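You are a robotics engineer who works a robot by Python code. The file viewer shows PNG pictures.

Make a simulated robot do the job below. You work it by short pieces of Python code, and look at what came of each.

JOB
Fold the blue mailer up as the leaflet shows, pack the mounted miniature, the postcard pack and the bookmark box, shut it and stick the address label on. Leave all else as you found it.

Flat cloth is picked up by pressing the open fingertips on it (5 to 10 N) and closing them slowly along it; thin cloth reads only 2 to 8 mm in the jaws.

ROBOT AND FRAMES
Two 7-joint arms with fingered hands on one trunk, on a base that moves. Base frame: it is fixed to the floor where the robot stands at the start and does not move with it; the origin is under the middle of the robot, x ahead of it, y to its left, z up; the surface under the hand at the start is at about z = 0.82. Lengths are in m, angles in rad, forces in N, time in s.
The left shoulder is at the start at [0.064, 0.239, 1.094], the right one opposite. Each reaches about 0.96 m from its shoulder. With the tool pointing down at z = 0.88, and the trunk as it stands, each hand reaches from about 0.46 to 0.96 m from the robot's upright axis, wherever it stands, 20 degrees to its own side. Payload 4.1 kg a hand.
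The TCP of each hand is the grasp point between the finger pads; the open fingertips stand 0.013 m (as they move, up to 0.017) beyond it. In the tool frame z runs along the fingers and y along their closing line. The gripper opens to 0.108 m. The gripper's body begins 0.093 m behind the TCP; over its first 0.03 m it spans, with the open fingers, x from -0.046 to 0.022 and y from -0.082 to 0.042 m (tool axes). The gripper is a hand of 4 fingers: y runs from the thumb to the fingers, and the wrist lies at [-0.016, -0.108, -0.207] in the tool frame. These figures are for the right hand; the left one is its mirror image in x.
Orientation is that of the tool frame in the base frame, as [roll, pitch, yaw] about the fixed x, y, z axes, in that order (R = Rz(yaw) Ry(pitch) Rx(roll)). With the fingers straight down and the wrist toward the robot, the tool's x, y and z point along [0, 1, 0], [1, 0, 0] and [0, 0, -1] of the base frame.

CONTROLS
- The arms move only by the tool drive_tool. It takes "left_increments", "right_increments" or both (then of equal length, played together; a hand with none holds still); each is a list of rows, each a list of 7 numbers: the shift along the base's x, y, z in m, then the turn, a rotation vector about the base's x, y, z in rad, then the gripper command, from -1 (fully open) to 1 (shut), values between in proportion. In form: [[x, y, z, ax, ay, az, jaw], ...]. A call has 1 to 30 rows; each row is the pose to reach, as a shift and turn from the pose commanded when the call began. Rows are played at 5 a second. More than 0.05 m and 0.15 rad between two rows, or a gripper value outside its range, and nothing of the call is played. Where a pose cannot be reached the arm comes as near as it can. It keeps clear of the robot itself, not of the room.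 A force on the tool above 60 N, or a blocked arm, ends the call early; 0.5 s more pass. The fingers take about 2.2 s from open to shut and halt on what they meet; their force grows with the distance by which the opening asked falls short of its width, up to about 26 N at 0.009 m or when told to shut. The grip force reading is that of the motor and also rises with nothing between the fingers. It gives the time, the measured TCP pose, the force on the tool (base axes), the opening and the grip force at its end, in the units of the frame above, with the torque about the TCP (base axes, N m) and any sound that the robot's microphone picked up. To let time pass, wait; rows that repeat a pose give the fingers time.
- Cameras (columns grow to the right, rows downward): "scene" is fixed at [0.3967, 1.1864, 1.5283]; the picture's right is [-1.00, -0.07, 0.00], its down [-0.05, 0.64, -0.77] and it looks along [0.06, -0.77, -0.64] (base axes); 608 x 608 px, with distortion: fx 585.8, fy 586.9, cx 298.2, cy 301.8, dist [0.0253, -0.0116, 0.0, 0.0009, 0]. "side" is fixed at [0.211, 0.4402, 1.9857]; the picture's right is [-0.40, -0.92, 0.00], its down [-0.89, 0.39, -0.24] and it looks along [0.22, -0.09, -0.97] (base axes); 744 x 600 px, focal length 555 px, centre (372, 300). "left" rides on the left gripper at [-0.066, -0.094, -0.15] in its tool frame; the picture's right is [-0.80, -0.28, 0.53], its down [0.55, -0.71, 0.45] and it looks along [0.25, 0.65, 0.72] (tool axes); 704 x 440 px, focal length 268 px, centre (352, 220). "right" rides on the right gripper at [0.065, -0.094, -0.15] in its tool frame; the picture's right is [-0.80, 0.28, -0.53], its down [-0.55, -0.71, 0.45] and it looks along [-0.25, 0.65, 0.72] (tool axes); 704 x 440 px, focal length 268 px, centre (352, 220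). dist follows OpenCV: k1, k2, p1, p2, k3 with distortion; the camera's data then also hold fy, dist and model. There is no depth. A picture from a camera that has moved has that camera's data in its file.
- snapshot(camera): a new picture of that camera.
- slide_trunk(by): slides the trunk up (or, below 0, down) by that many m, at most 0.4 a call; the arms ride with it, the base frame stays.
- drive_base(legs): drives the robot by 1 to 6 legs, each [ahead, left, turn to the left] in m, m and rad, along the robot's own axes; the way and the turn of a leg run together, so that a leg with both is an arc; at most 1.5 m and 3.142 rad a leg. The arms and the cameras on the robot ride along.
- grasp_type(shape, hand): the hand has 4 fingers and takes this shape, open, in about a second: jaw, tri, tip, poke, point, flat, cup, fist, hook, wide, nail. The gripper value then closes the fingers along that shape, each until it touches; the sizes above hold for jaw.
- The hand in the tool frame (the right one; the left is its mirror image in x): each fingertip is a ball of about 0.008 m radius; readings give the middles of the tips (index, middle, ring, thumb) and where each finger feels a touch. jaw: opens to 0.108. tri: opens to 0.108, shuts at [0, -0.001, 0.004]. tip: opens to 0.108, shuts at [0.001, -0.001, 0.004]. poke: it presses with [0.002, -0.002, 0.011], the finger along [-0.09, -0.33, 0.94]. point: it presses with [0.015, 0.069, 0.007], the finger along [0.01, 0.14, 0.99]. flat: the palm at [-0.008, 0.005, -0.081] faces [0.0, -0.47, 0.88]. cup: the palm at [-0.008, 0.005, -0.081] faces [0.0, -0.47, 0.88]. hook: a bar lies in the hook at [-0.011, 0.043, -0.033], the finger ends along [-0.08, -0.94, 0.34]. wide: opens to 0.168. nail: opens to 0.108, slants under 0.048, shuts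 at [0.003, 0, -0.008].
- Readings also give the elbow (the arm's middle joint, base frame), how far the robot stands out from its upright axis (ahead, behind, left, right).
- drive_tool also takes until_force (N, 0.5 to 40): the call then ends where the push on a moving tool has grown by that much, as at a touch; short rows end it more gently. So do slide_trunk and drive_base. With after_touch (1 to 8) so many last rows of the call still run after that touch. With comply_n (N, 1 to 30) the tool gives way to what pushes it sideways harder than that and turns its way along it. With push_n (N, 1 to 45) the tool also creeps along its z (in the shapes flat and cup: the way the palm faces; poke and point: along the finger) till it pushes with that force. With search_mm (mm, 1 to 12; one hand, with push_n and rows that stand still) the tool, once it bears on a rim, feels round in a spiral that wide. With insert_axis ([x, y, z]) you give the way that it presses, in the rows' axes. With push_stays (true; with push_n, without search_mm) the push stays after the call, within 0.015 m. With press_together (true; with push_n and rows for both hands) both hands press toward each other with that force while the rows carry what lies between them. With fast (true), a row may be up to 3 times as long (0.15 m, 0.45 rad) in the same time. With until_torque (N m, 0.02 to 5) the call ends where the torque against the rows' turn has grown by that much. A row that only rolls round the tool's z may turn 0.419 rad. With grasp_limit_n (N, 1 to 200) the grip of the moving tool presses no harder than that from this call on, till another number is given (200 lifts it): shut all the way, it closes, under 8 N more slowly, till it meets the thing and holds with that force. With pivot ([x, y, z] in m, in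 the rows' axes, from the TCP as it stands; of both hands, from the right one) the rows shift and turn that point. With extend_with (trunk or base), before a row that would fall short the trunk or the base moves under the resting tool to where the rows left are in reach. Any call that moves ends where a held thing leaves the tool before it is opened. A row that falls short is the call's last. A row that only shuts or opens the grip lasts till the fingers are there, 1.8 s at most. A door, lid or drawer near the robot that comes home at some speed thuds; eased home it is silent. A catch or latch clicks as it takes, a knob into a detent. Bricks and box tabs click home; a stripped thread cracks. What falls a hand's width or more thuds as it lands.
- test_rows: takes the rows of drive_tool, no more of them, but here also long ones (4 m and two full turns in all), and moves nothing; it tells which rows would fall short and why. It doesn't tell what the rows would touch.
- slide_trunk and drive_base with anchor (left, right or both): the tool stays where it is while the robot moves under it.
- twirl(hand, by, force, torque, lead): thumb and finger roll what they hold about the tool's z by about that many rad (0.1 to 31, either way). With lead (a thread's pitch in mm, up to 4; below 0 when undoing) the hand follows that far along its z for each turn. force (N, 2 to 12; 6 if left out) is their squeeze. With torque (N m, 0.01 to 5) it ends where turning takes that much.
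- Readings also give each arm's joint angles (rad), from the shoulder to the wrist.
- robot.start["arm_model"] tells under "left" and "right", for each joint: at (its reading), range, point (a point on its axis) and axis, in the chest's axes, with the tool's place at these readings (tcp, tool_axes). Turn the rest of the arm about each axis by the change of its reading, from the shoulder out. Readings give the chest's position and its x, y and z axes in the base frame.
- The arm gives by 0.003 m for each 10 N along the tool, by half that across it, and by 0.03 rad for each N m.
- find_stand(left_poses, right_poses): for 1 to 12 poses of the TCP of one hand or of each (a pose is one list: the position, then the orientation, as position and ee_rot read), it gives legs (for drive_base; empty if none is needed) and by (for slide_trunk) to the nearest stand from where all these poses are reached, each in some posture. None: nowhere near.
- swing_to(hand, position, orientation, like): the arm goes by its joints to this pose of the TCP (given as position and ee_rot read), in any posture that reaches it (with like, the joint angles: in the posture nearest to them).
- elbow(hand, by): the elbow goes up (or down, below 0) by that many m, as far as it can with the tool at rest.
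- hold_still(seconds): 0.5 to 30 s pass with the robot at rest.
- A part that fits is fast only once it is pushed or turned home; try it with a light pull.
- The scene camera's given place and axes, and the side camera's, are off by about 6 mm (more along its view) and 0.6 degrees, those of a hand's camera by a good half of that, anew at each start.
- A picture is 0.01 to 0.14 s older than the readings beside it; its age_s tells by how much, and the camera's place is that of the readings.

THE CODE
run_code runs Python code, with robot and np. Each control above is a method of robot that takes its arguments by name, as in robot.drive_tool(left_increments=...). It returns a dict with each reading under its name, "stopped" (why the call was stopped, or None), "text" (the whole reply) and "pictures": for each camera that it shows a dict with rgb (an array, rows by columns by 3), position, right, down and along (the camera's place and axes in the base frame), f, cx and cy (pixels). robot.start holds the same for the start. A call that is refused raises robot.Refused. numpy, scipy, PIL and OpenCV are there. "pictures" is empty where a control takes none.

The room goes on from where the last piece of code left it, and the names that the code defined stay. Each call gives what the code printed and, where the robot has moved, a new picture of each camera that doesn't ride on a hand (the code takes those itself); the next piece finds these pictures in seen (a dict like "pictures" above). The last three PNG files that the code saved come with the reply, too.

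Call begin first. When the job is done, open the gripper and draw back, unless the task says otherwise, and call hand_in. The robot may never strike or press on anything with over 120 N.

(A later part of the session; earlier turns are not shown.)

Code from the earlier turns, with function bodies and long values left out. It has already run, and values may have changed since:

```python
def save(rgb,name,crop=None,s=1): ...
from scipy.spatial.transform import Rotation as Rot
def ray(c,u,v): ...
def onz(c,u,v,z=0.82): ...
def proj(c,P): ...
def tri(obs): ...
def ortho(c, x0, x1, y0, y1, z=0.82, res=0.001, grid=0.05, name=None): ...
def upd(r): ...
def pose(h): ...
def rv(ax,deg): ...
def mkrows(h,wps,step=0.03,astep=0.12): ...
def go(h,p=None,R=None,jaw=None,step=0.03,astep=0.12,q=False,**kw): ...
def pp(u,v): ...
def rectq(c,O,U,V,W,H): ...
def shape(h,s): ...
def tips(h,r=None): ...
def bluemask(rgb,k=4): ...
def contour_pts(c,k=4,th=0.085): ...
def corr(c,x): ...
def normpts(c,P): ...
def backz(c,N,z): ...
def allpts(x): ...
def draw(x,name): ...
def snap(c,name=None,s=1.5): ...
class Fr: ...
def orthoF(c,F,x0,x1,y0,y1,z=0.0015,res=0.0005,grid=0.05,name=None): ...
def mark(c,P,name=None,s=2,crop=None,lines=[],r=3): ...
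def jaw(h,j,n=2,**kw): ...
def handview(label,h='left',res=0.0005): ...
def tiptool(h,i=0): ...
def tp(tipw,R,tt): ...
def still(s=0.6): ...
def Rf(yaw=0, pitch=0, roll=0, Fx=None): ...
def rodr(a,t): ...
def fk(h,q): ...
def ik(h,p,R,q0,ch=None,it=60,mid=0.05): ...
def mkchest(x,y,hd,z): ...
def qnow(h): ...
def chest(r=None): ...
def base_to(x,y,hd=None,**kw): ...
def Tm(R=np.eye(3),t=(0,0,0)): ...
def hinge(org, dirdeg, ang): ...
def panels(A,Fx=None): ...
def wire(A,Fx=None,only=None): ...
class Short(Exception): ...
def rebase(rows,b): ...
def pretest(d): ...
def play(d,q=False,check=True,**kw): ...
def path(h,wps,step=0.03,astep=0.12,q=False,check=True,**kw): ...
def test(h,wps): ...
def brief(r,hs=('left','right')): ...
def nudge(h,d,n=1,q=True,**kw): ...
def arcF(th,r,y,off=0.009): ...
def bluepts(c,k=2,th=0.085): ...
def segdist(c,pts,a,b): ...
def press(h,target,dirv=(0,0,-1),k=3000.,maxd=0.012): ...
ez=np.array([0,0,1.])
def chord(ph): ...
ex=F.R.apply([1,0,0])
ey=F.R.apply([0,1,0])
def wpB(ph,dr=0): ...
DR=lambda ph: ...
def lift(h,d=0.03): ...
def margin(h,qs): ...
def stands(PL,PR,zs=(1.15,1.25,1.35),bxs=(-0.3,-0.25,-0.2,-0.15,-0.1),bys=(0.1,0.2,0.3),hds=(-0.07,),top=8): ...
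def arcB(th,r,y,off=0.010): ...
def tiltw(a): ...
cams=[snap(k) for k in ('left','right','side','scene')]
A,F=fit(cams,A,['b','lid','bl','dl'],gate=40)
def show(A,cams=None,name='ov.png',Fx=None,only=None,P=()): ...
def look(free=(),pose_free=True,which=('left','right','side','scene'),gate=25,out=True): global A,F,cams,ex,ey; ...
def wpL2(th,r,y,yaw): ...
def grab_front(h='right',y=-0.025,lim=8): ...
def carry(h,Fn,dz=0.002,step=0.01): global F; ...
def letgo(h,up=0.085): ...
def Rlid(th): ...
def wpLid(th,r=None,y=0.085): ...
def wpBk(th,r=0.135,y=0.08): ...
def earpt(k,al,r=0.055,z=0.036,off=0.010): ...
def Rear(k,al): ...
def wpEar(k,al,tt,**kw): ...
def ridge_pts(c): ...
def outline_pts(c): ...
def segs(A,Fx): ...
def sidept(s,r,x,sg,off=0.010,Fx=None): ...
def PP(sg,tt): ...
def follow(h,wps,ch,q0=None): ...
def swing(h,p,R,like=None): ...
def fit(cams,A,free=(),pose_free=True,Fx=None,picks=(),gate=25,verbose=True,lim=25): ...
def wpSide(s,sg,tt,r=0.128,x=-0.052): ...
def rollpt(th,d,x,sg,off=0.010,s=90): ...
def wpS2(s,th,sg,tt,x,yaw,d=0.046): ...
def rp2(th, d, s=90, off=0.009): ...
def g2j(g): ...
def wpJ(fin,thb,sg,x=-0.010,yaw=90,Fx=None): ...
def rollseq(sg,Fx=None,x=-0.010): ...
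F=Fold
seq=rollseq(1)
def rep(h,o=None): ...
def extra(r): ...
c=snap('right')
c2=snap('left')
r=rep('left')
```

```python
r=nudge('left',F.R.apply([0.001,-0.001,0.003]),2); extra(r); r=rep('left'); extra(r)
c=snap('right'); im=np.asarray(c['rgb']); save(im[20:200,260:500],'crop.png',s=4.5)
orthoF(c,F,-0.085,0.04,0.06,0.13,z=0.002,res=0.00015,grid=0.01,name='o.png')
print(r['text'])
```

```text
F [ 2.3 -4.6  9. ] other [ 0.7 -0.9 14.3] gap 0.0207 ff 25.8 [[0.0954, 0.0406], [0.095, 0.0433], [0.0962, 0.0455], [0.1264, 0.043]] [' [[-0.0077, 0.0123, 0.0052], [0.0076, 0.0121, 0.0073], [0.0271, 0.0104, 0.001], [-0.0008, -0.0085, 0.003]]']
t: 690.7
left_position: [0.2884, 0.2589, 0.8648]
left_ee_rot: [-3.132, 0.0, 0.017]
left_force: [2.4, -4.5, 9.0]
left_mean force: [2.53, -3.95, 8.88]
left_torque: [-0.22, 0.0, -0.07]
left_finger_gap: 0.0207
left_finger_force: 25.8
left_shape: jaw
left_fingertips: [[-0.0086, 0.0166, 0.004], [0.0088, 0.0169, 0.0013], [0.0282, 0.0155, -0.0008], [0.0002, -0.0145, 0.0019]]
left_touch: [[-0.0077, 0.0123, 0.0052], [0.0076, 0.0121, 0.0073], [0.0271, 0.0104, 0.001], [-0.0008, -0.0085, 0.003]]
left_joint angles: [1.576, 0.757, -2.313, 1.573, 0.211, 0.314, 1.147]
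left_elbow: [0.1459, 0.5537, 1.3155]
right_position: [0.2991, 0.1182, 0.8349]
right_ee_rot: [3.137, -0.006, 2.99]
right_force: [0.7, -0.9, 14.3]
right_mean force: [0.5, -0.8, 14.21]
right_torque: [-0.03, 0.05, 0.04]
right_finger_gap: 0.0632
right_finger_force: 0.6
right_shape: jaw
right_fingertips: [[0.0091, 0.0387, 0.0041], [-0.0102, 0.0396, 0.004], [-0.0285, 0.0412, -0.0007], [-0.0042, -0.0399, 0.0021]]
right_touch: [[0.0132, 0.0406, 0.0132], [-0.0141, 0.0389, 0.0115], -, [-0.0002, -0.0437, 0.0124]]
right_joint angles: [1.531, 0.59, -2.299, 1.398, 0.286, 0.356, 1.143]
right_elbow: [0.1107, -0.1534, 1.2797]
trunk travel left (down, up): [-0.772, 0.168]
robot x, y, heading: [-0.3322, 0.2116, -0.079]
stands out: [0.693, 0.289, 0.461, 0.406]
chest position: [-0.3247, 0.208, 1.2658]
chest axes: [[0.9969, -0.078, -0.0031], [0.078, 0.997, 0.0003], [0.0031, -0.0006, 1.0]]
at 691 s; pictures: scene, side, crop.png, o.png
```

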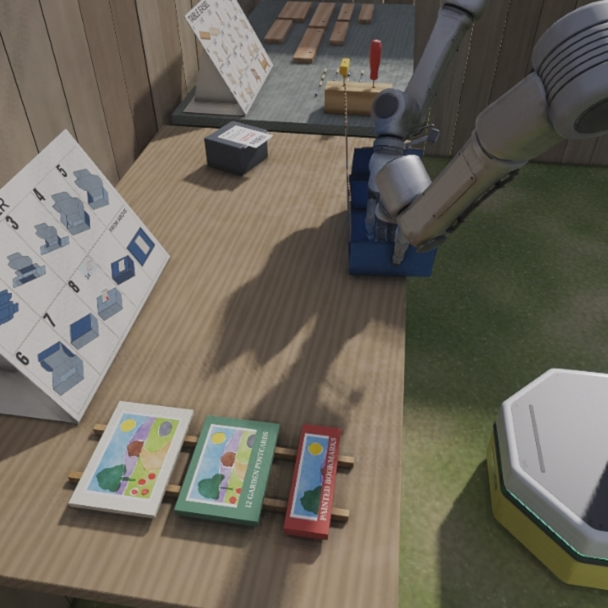

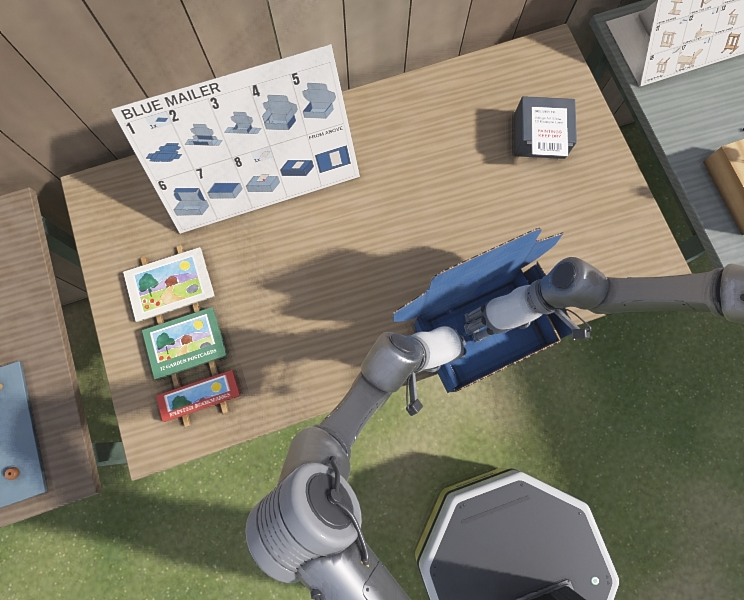

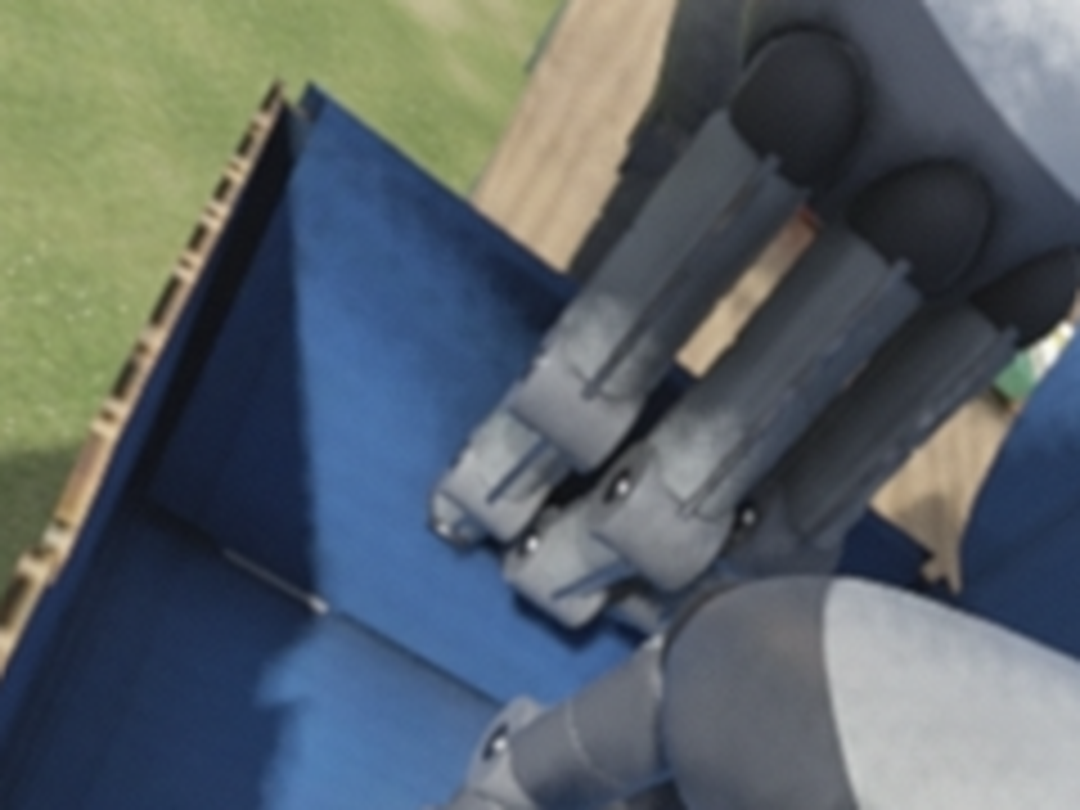

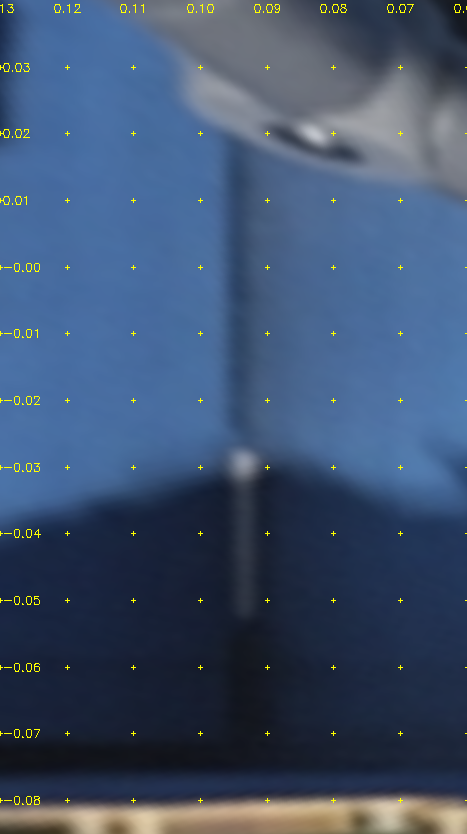

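```python
def tilt(h,deg,pv,dz=0.0,dy=0.0,n=3,sg=1):
    p,R=pose(h); Rr=Rot.from_rotvec(ex*np.radians(-sg*deg))
    pn=pv+Rr.apply(p-pv)+ez*dz+ey*dy
    return path(h,[(pn,Rr*R)],step=0.002,astep=0.02,q=True,check=False)
r=nudge('left',F.R.apply([0.0005,-0.001,0.003]),2); extra(r); r=rep('left')
for i in range(3):
    r=tilt('left',3,tips('left')[3]); extra(r); r=rep('left'); extra(r)
    if r['left_finger_gap']<0.012: break
c=snap('right'); im=np.asarray(c['rgb']); save(im[20:200,260:500],'crop.png',s=4.5)
```

```text
F [ 2.9 -3.3  3.4] other [-0.4 -0.6 15.2] gap 0.0203 ff 25.8 [[0.0965, 0.0411], [0.095, 0.0436], [0.0963, 0.0452], [0.1264, 0.0434]] [' [[-0.0094, 0.012, 0.0052], [0.008, 0.0124, 0.0058], [0.0274, 0.0098, 0.0009], [-0.0004, -0.0092, 0.0017]]']
 F [ 2.7 -3.   2.8] other [ 0.1 -0.2 14.6] gap 0.0202 ff 25.7 [[0.0971, 0.0414], [0.0955, 0.0438], [0.097, 0.0459], [0.127, 0.0434]] [' [[-0.0093, 0.0129, 0.0052], [0.009, 0.0113, 0.0038], [0.0267, 0.0101, 0.0013], [0.0005, -0.0092, 0.0018]]']
 F [ 3.5 -0.2  1.1] other [-1.  -0.9 15.8] gap 0.0187 ff 26.1 [[0.0973, 0.0418], [0.0974, 0.0438], [0.0982, 0.0466], [0.1275, 0.0411]] [' [[-0.0098, 0.0108, 0.0048], [0.0087, 0.0104, 0.0018], [0.0268, 0.0096, 0.0004], [0.0005, -0.0072, 0.0024]]']
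 F [1.9 2.1 1.3] other [-1.6 -1.1 14.1] gap 0.0179 ff 26.1 [[0.0983, 0.0429], [0.099, 0.0445], [0.0981, 0.0479], [0.1257, 0.0422]] [' [[-0.0091, 0.01, 0.0041], [0.0087, 0.0089, 0.0035], [0.0269, 0.0087, 0.0001], [0.0003, -0.0078, 0.0022]]']
at 697 s; pictures: scene, side, crop.png
```

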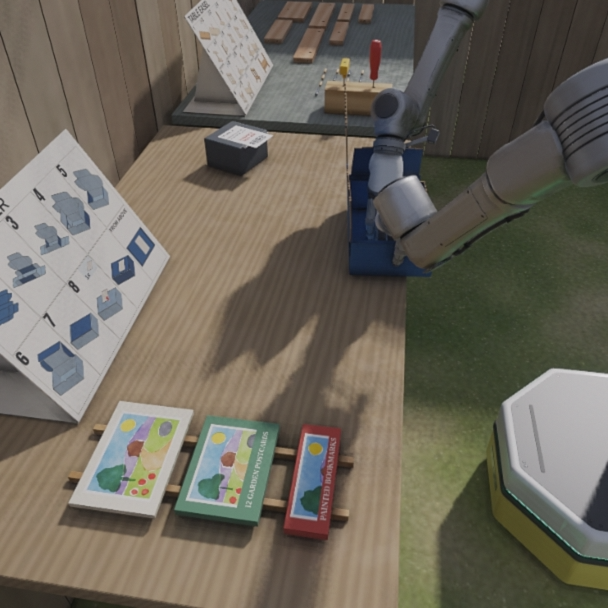

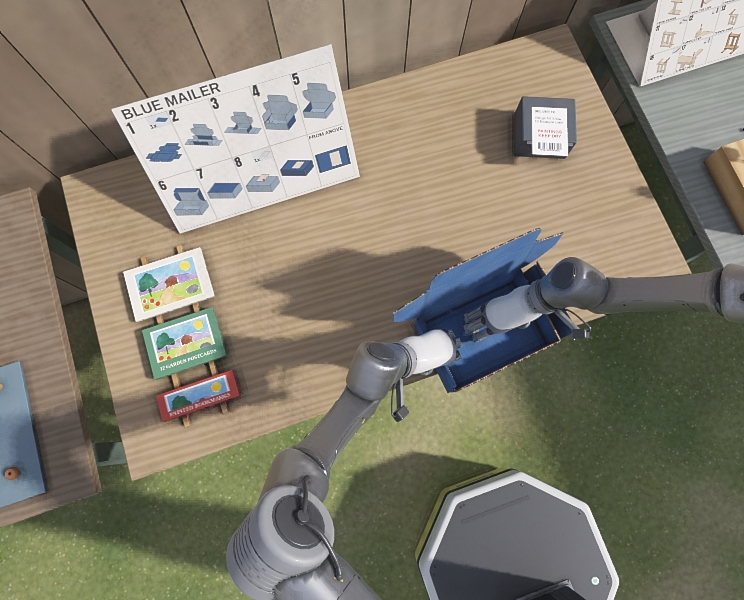

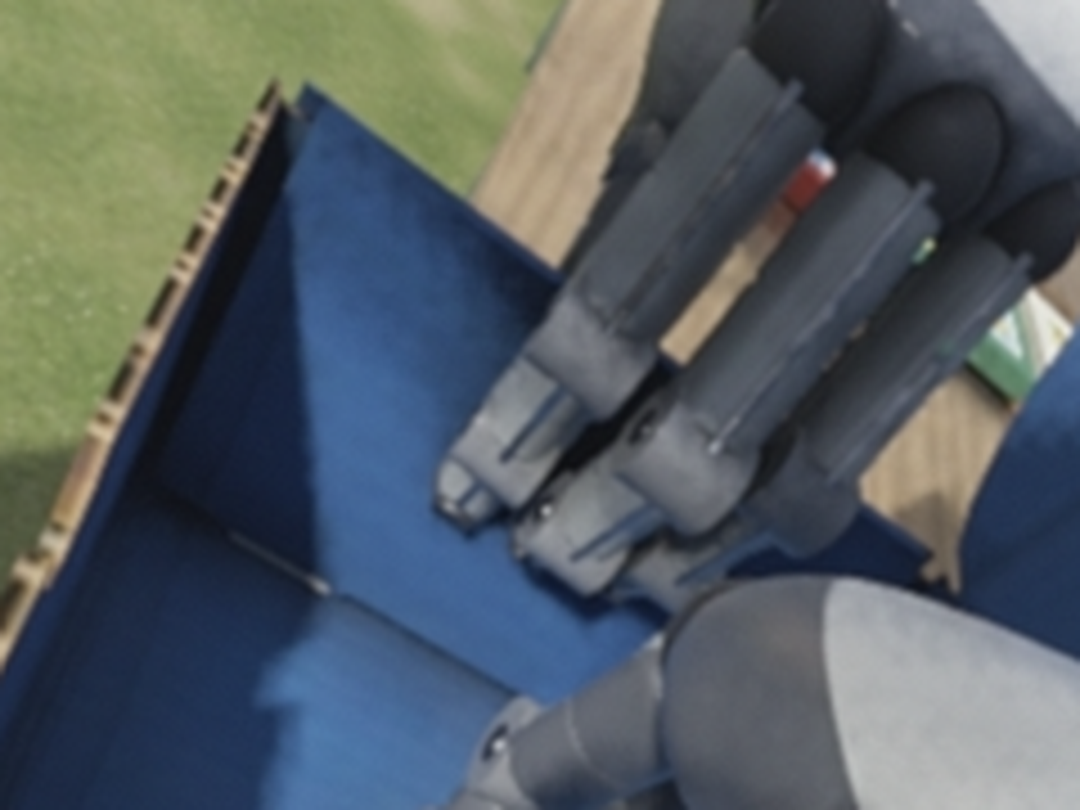

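```python
r=nudge('left',F.R.apply([0.001,0.0005,0.002]),2); extra(r); r=rep('left')
for i in range(4):
    r=tilt('left',3,tips('left')[3]); extra(r); r=rep('left'); extra(r)
    if r['left_finger_gap']<0.010: break
c=snap('right'); im=np.asarray(c['rgb']); save(im[20:200,260:500],'crop.png',s=4.5)
```

```text
F [1.5 1.2 0.1] other [-0.3 -1.  14.6] gap 0.0171 ff 25.9 [[0.0986, 0.0428], [0.0987, 0.0455], [0.0993, 0.0484], [0.1261, 0.0421]] [' [[-0.0098, 0.0092, 0.0042], [0.009, 0.0096, 0.0025], [0.0276, 0.0078, -0.0011], [0.0004, -0.0074, 0.0025]]']
 F [-1.3  2.9 -0.1] other [-1.5 -1.3 15.6] gap 0.0141 ff 26.1 [[0.1024, 0.0442], [0.1003, 0.0454], [0.1015, 0.0495], [0.125, 0.0435]] [' [[-0.0089, 0.0074, 0.0039], [0.0094, 0.0068, 0.0021], [0.027, 0.0067, -0.002], [-0.0014, -0.0059, 0.0023]]']
 F [1.1 3.  0. ] other [-1.2 -1.5 16.1] gap 0.0102 ff 26.0 [[0.109, 0.0456], [0.1081, 0.0453], [0.1067, 0.0493], [0.1289, 0.0422]] [' [[-0.0093, 0.005, 0.002], [0.0101, 0.0057, 0.0006], [0.0253, 0.0064, -0.0029], [-0.0013, -0.0054, 0.0032]]']
 F [ 1.   4.8 -0.5] other [-1.8 -2.3 15.5] gap 0.0094 ff 25.5 [[0.1047, 0.0436], [0.104, 0.0461], [0.1037, 0.0487], [0.1244, 0.04]] [' [[-0.0085, 0.0048, 0.0017], [0.0086, 0.0044, 0.0003], [0.0263, 0.0061, -0.003], [-0.0016, -0.0052, 0.0033]]']
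at 703 s; pictures: scene, side, crop.png
```

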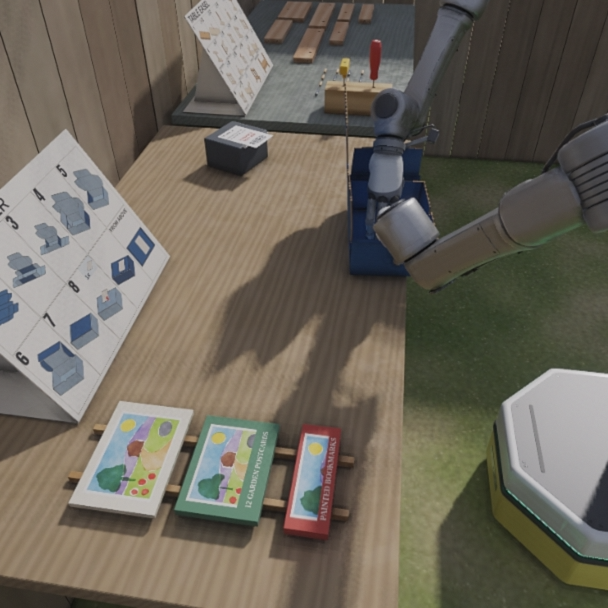

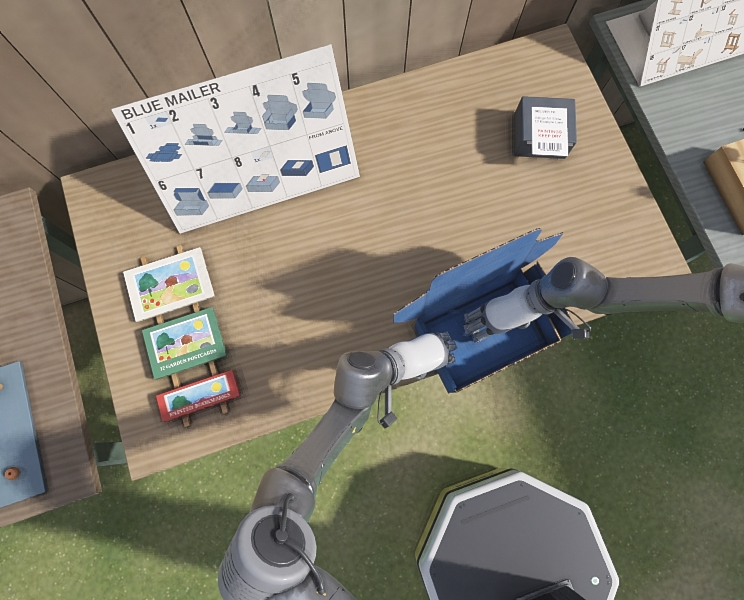

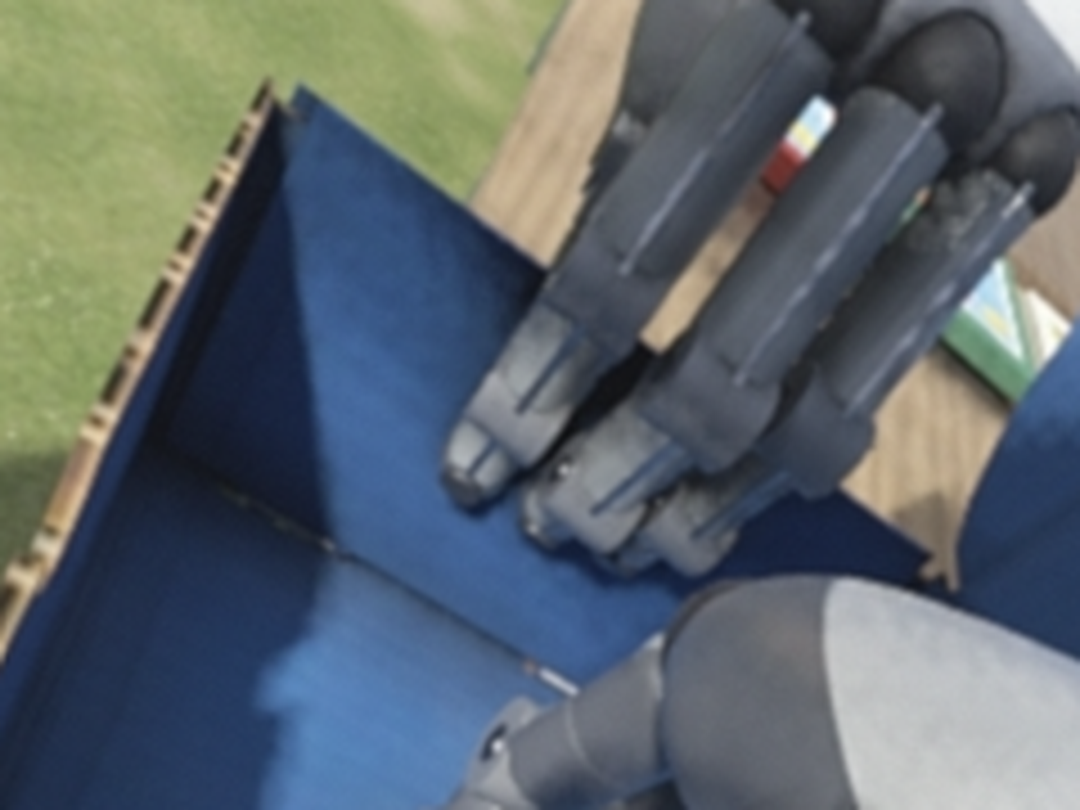

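```python
def other(r):
    for l in r['text'].split('\n'):
        k=l.split(':')[0]
        if not any(k.endswith(e) for e in ['position','ee_rot','force','torque','gap','shape','fingertips','angles','elbow','axes','stands out','heading','up)',"z of",'touch']) and k!='t': print('  !!',l)
extra=other
for i in range(3):
    r=nudge('left',F.R.apply([0.0,0.002,0.0]),2); extra(r); r=rep('left'); extra(r)
c=snap('right'); im=np.asarray(c['rgb']); save(im[20:200,260:500],'crop.png',s=4.5)
orthoF(c,F,-0.085,0.06,0.08,0.14,z=0.002,res=0.00015,grid=0.01,name='o.png')
```

```text
F [-0.1  0.5 -1.4] other [-1.4 -1.3 15.6] gap 0.0095 ff 26.0 [[0.1059, 0.0452], [0.1051, 0.0463], [0.1056, 0.0507], [0.1264, 0.0431]] [' [[-0.0086, 0.0061, 0.0021], [0.0089, 0.0059, 0.0017], [0.0254, 0.0068, -0.0029], [-0.0009, -0.0037, 0.0029]]']
 F [ 1.3 -2.1  0.5] other [-0.9 -0.2 15.2] gap 0.0103 ff 26.5 [[0.1063, 0.0451], [0.1066, 0.0459], [0.1053, 0.0499], [0.1261, 0.0426]] [' [[-0.0094, 0.0056, 0.0019], [0.0087, 0.0052, 0.0011], [0.0268, 0.0068, -0.0028], [-0.0007, -0.0044, 0.0028]]']
 F [ 1.6 -3.7 -0.1] other [-1.6  0.1 15.4] gap 0.0095 ff 25.9 [[0.107, 0.0445], [0.1073, 0.0453], [0.106, 0.0493], [0.1268, 0.042]] [' [[-0.0087, 0.0069, 0.0024], [0.0094, 0.0066, 0.0015], [0.0255, 0.0079, -0.0022], [-0.001, -0.0039, 0.003]]']
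at 708 s; pictures: scene, side, crop.png, o.png
```

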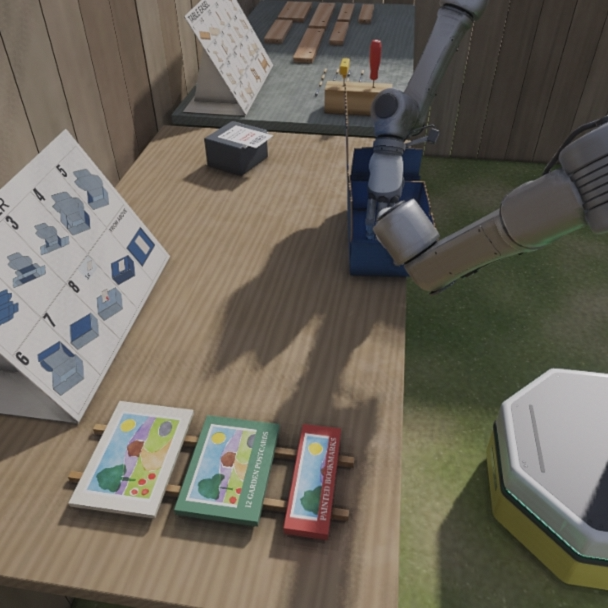

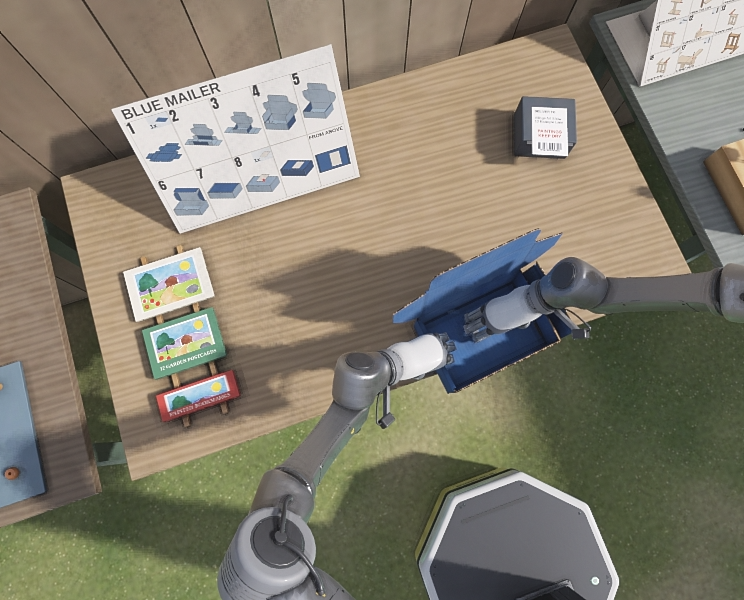

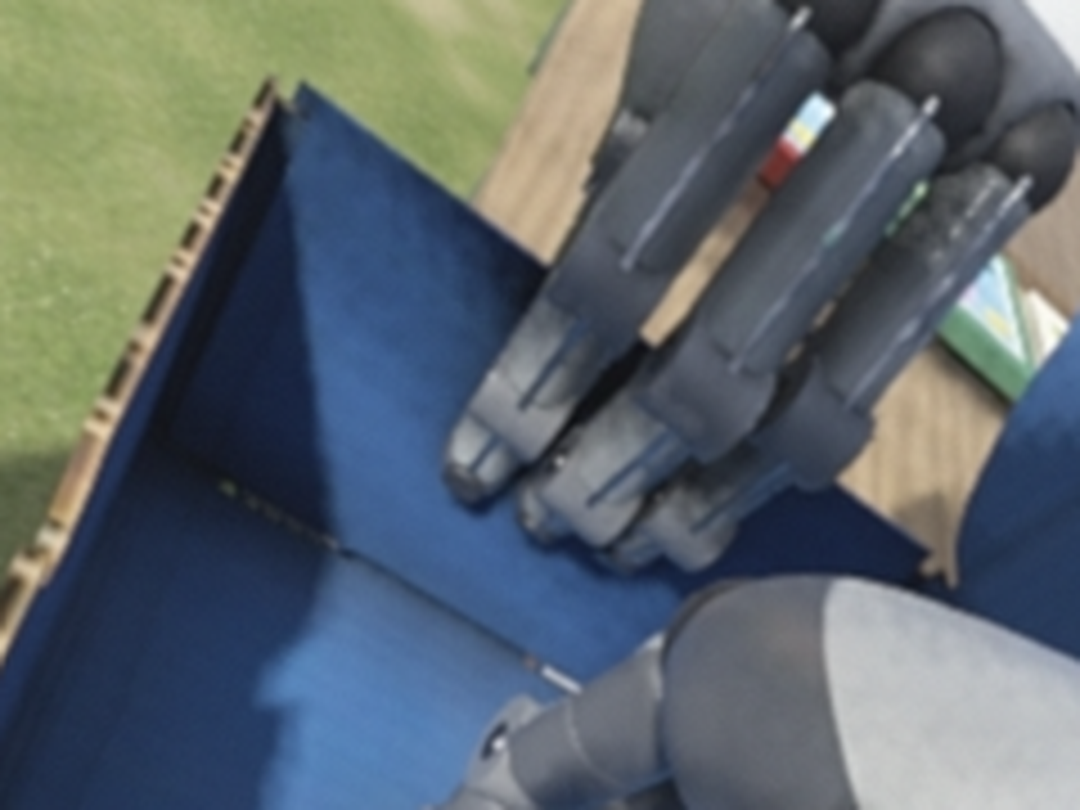

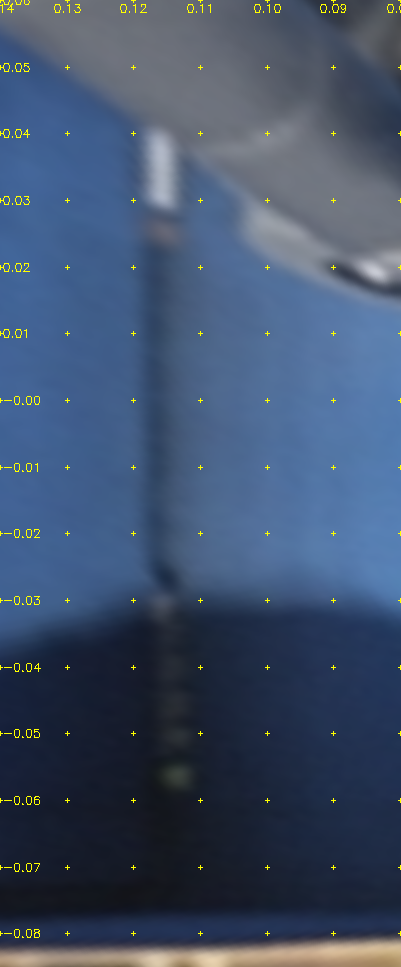

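```python
r=nudge('left',F.R.apply([0.0,-0.001,-0.001]),2); extra(r)
for i in range(4):
    r=tilt('left',-3.5,tips('left')[3],dz=-0.0005); extra(r); r=rep('left'); extra(r)
c=snap('right'); im=np.asarray(c['rgb']); save(im[20:200,260:500],'crop.png',s=4.5)
orthoF(c,F,-0.085,0.06,0.08,0.14,z=0.002,res=0.00015,grid=0.01,name='o.png')
```

```text
F [-0.5 -4.7 -0.5] other [-2.1  0.5 14.3] gap 0.0093 ff 26.3 [[0.1064, 0.0439], [0.1053, 0.0461], [0.1051, 0.0484], [0.1262, 0.0424]] [' [[-0.0103, 0.0063, 0.0031], [0.008, 0.0071, 0.0006], [0.0256, 0.0071, -0.0022], [-0.001, -0.0026, 0.0022]]']
 F [-0.6 -1.9 -0.1] other [-0.3  0.1 14.7] gap 0.0094 ff 26.1 [[0.1061, 0.0431], [0.1061, 0.0448], [0.1057, 0.0488], [0.1266, 0.0416]] [' [[-0.0096, 0.006, 0.0038], [0.0085, 0.0057, 0.0015], [0.0259, 0.0077, -0.002], [-0.0012, -0.0032, 0.0016]]']
 F [ 1.3 -3.1  3.4] other [-0.2  0.3 14.9] gap 0.0095 ff 26.2 [[0.1074, 0.0433], [0.1073, 0.0451], [0.1068, 0.0489], [0.1275, 0.0431]] [' [[-0.0108, 0.0058, 0.0025], [0.0085, 0.0061, 0.0022], [0.0261, 0.006, -0.0015], [-0.0009, -0.0036, 0.002]]']
 F [ 0.7 -3.2  3.3] other [-0.3 -0.2 14.5] gap 0.0092 ff 26.1 [[0.1085, 0.0424], [0.107, 0.0444], [0.1062, 0.0484], [0.1273, 0.0436]] [' [[-0.0099, 0.0066, 0.0025], [0.0099, 0.0062, 0.0023], [0.0266, 0.0062, -0.0006], [-0.0009, -0.003, 0.0017]]']
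at 716 s; pictures: scene, side, crop.png, o.png
```

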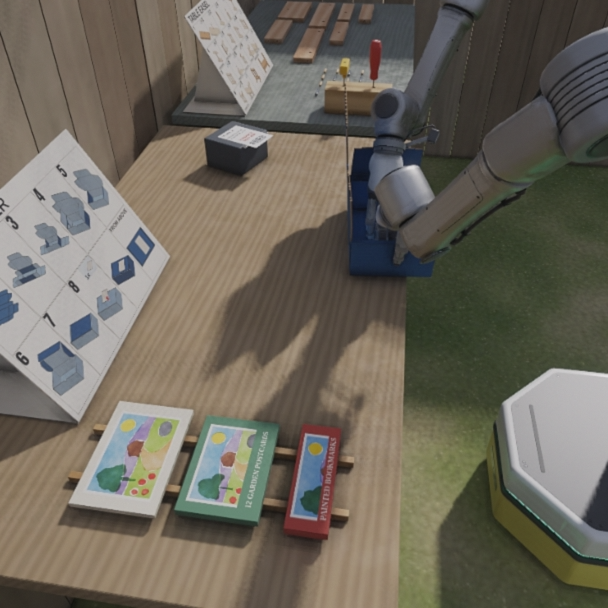

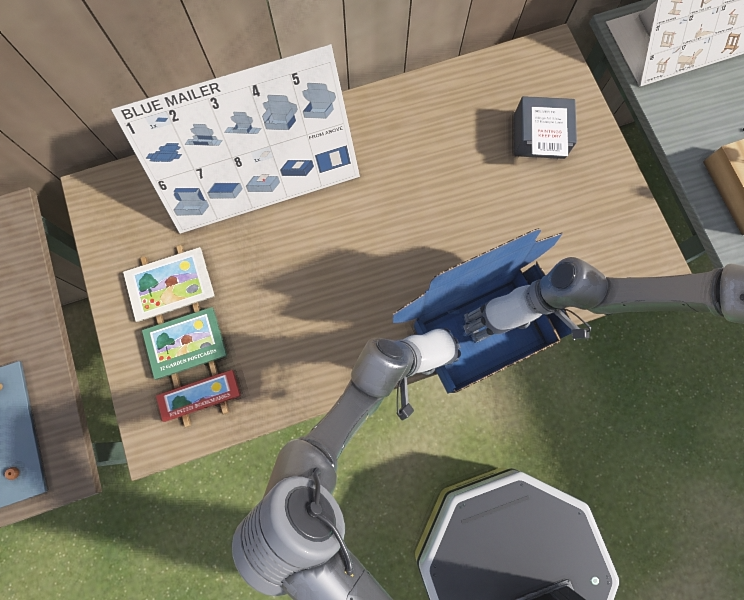

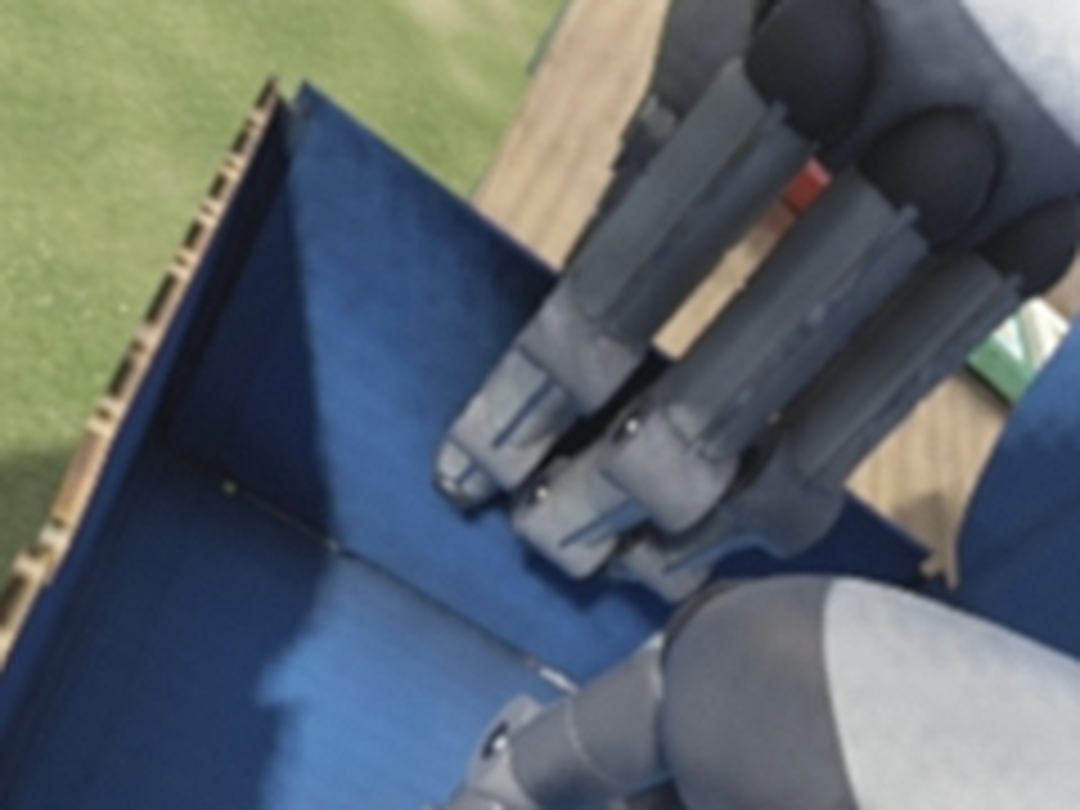

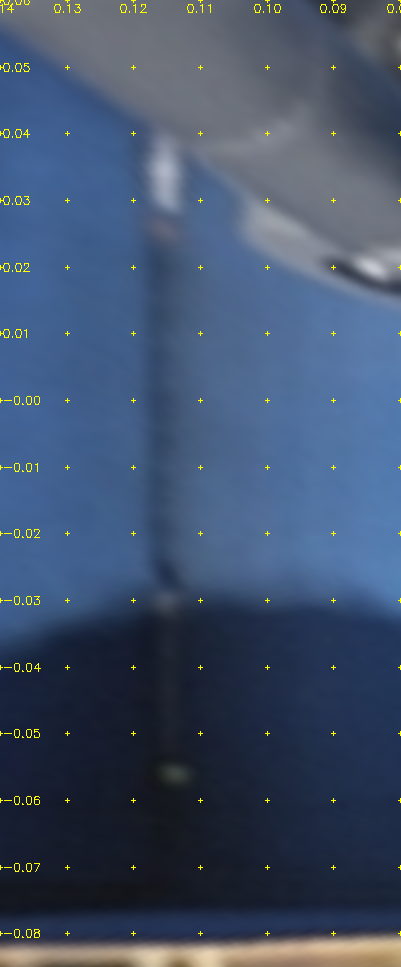

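```python
r=nudge('left',F.R.apply([0.0,-0.001,0.001]),2); extra(r)
for j in (0.8,0.65,0.45):
    r=jaw('left',j,2); extra(r); r=rep('left'); extra(r)
c=snap('right'); im=np.asarray(c['rgb']); save(im[20:200,260:500],'crop.png',s=4.5)
orthoF(c,F,-0.085,0.06,0.08,0.14,z=0.002,res=0.00015,grid=0.01,name='o.png')
```

```text
!! heard: click, click
 F [-0. -1.  1.] other [ 0.4 -0.1 14.8] gap 0.0116 ff 0.1 [[0.1058, 0.0406], [0.1025, 0.0406], [0.1059, 0.0431], [0.1304, 0.04]] [' [[-0.0096, 0.0044, 0.0032], -, [0.0266, 0.005, -0.0007], -]']
 F [0.4 0.3 0.2] other [-0.5  0.2 15.3] gap 0.0189 ff 0.1 [[0.0999, 0.0395], [0.1001, 0.0403], [0.0991, 0.0444], [0.1347, 0.0401]] []
 F [ 0.1  0.5 -0.7] other [ 0.3 -0.3 14.8] gap 0.0285 ff 0.0 [[0.0949, 0.0396], [0.0951, 0.0408], [0.0939, 0.0443], [0.1403, 0.0393]] []
at 722 s; pictures: scene, side, crop.png, o.png
```

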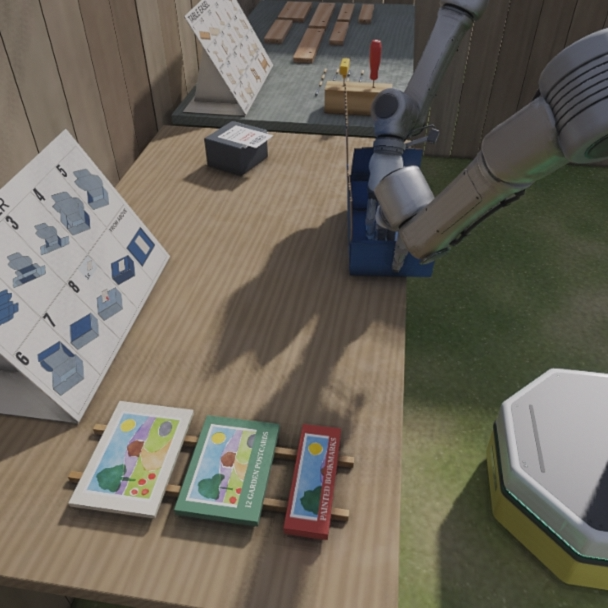

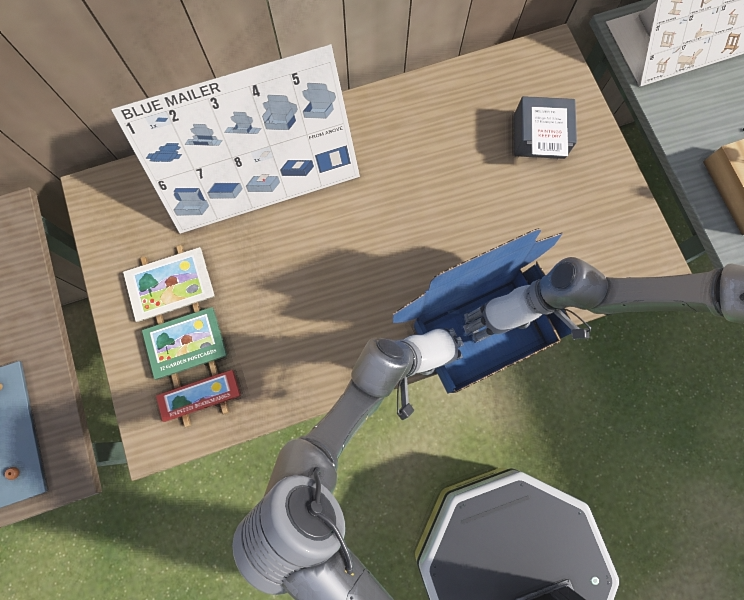

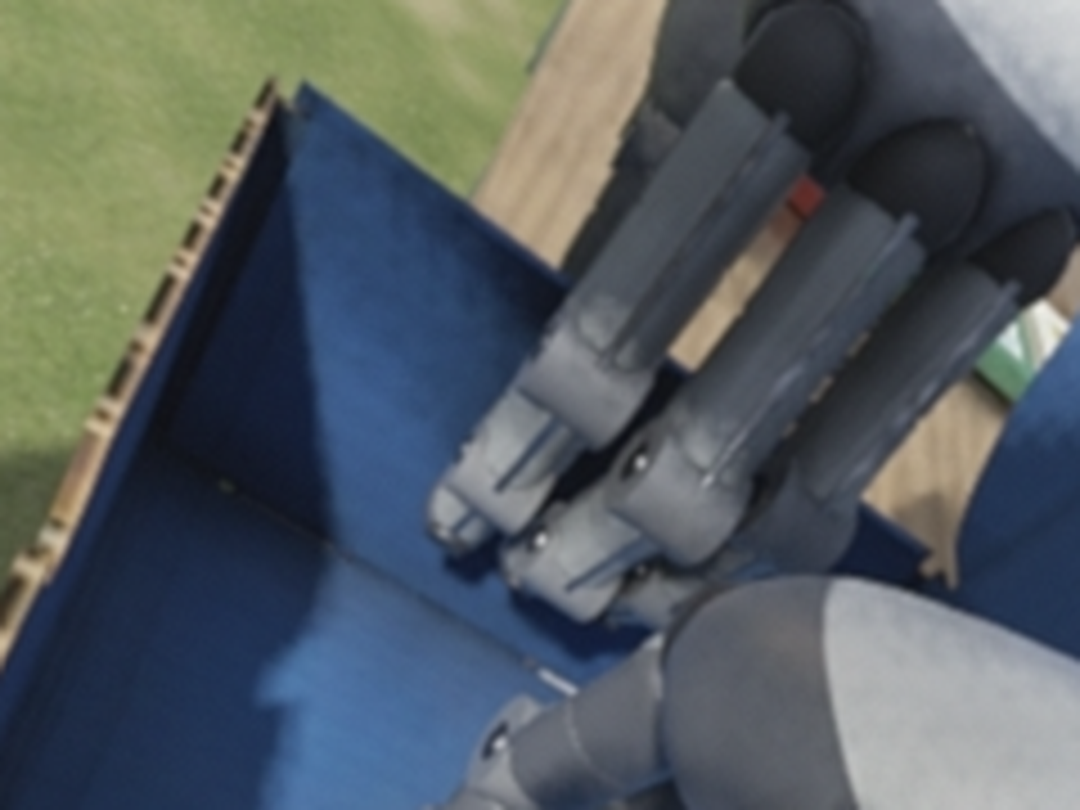

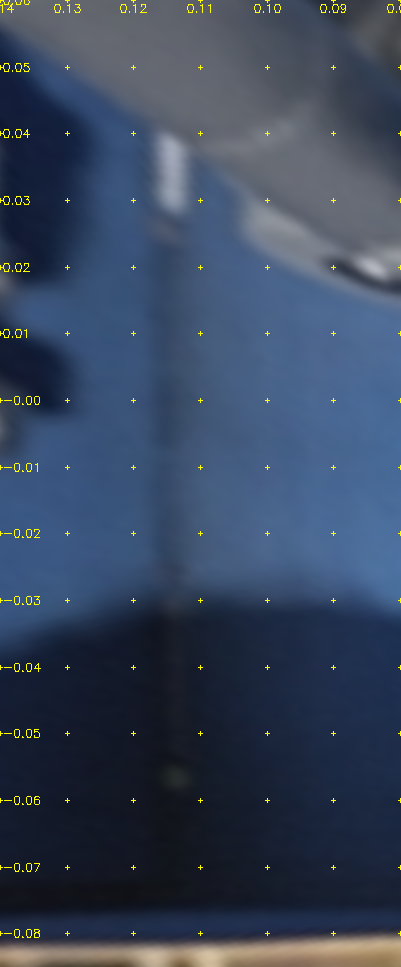

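```python
A['sl']=90;A['il']=180;A['fl']=90;A['bl']=90
p,R=pose('left'); path('left',[(p+ez*0.085+ey*0.002,R)],step=0.015,q=True)
lift('right',0.03)
seq=rollseq(-1); p0,R0,j0=seq[0]
wr=[(F.w(-0.003,-0.026,0.17),Rf(80,0)),(F.w(-0.02,-0.15,0.20),Rf(85,15)),(F.w(-0.015,-0.235,0.17),Rf(88,30),j0),(p0-ey*0.02,R0,j0)]
print(test('right',wr+seq))
es,qs,Ps=follow('right',[w[:2] for w in wr+seq],chest(),qnow('right')); print(es.max()); print(np.round(Ps[3][3:],3),np.round(Ps[8][3:],3))
path('right',wr[:2],step=0.02,q=True)
look(['b','f','sr','ir'],pose_free=True,gate=20)
```

```text
every row is in reach
True
0.0002632574319927343
[[ 0.012 -0.296  1.182]
 [ 0.103 -0.313  1.122]
 [ 0.314 -0.27   1.031]
 [ 0.313 -0.218  1.014]] [[ 0.03  -0.266  1.157]
 [ 0.118 -0.257  1.092]
 [ 0.312 -0.161  1.003]
 [ 0.311 -0.109  0.986]]
fit: o [0.2994 0.1469 0.82  ] deg 1.91 {'b': 88.2, 'f': 88.3, 'sr': 65.0, 'ir': 46.9} median px 0.60 n [450, 394, 315, 81]
at 729 s; pictures: scene, side, ov1.png, ov2.png
```

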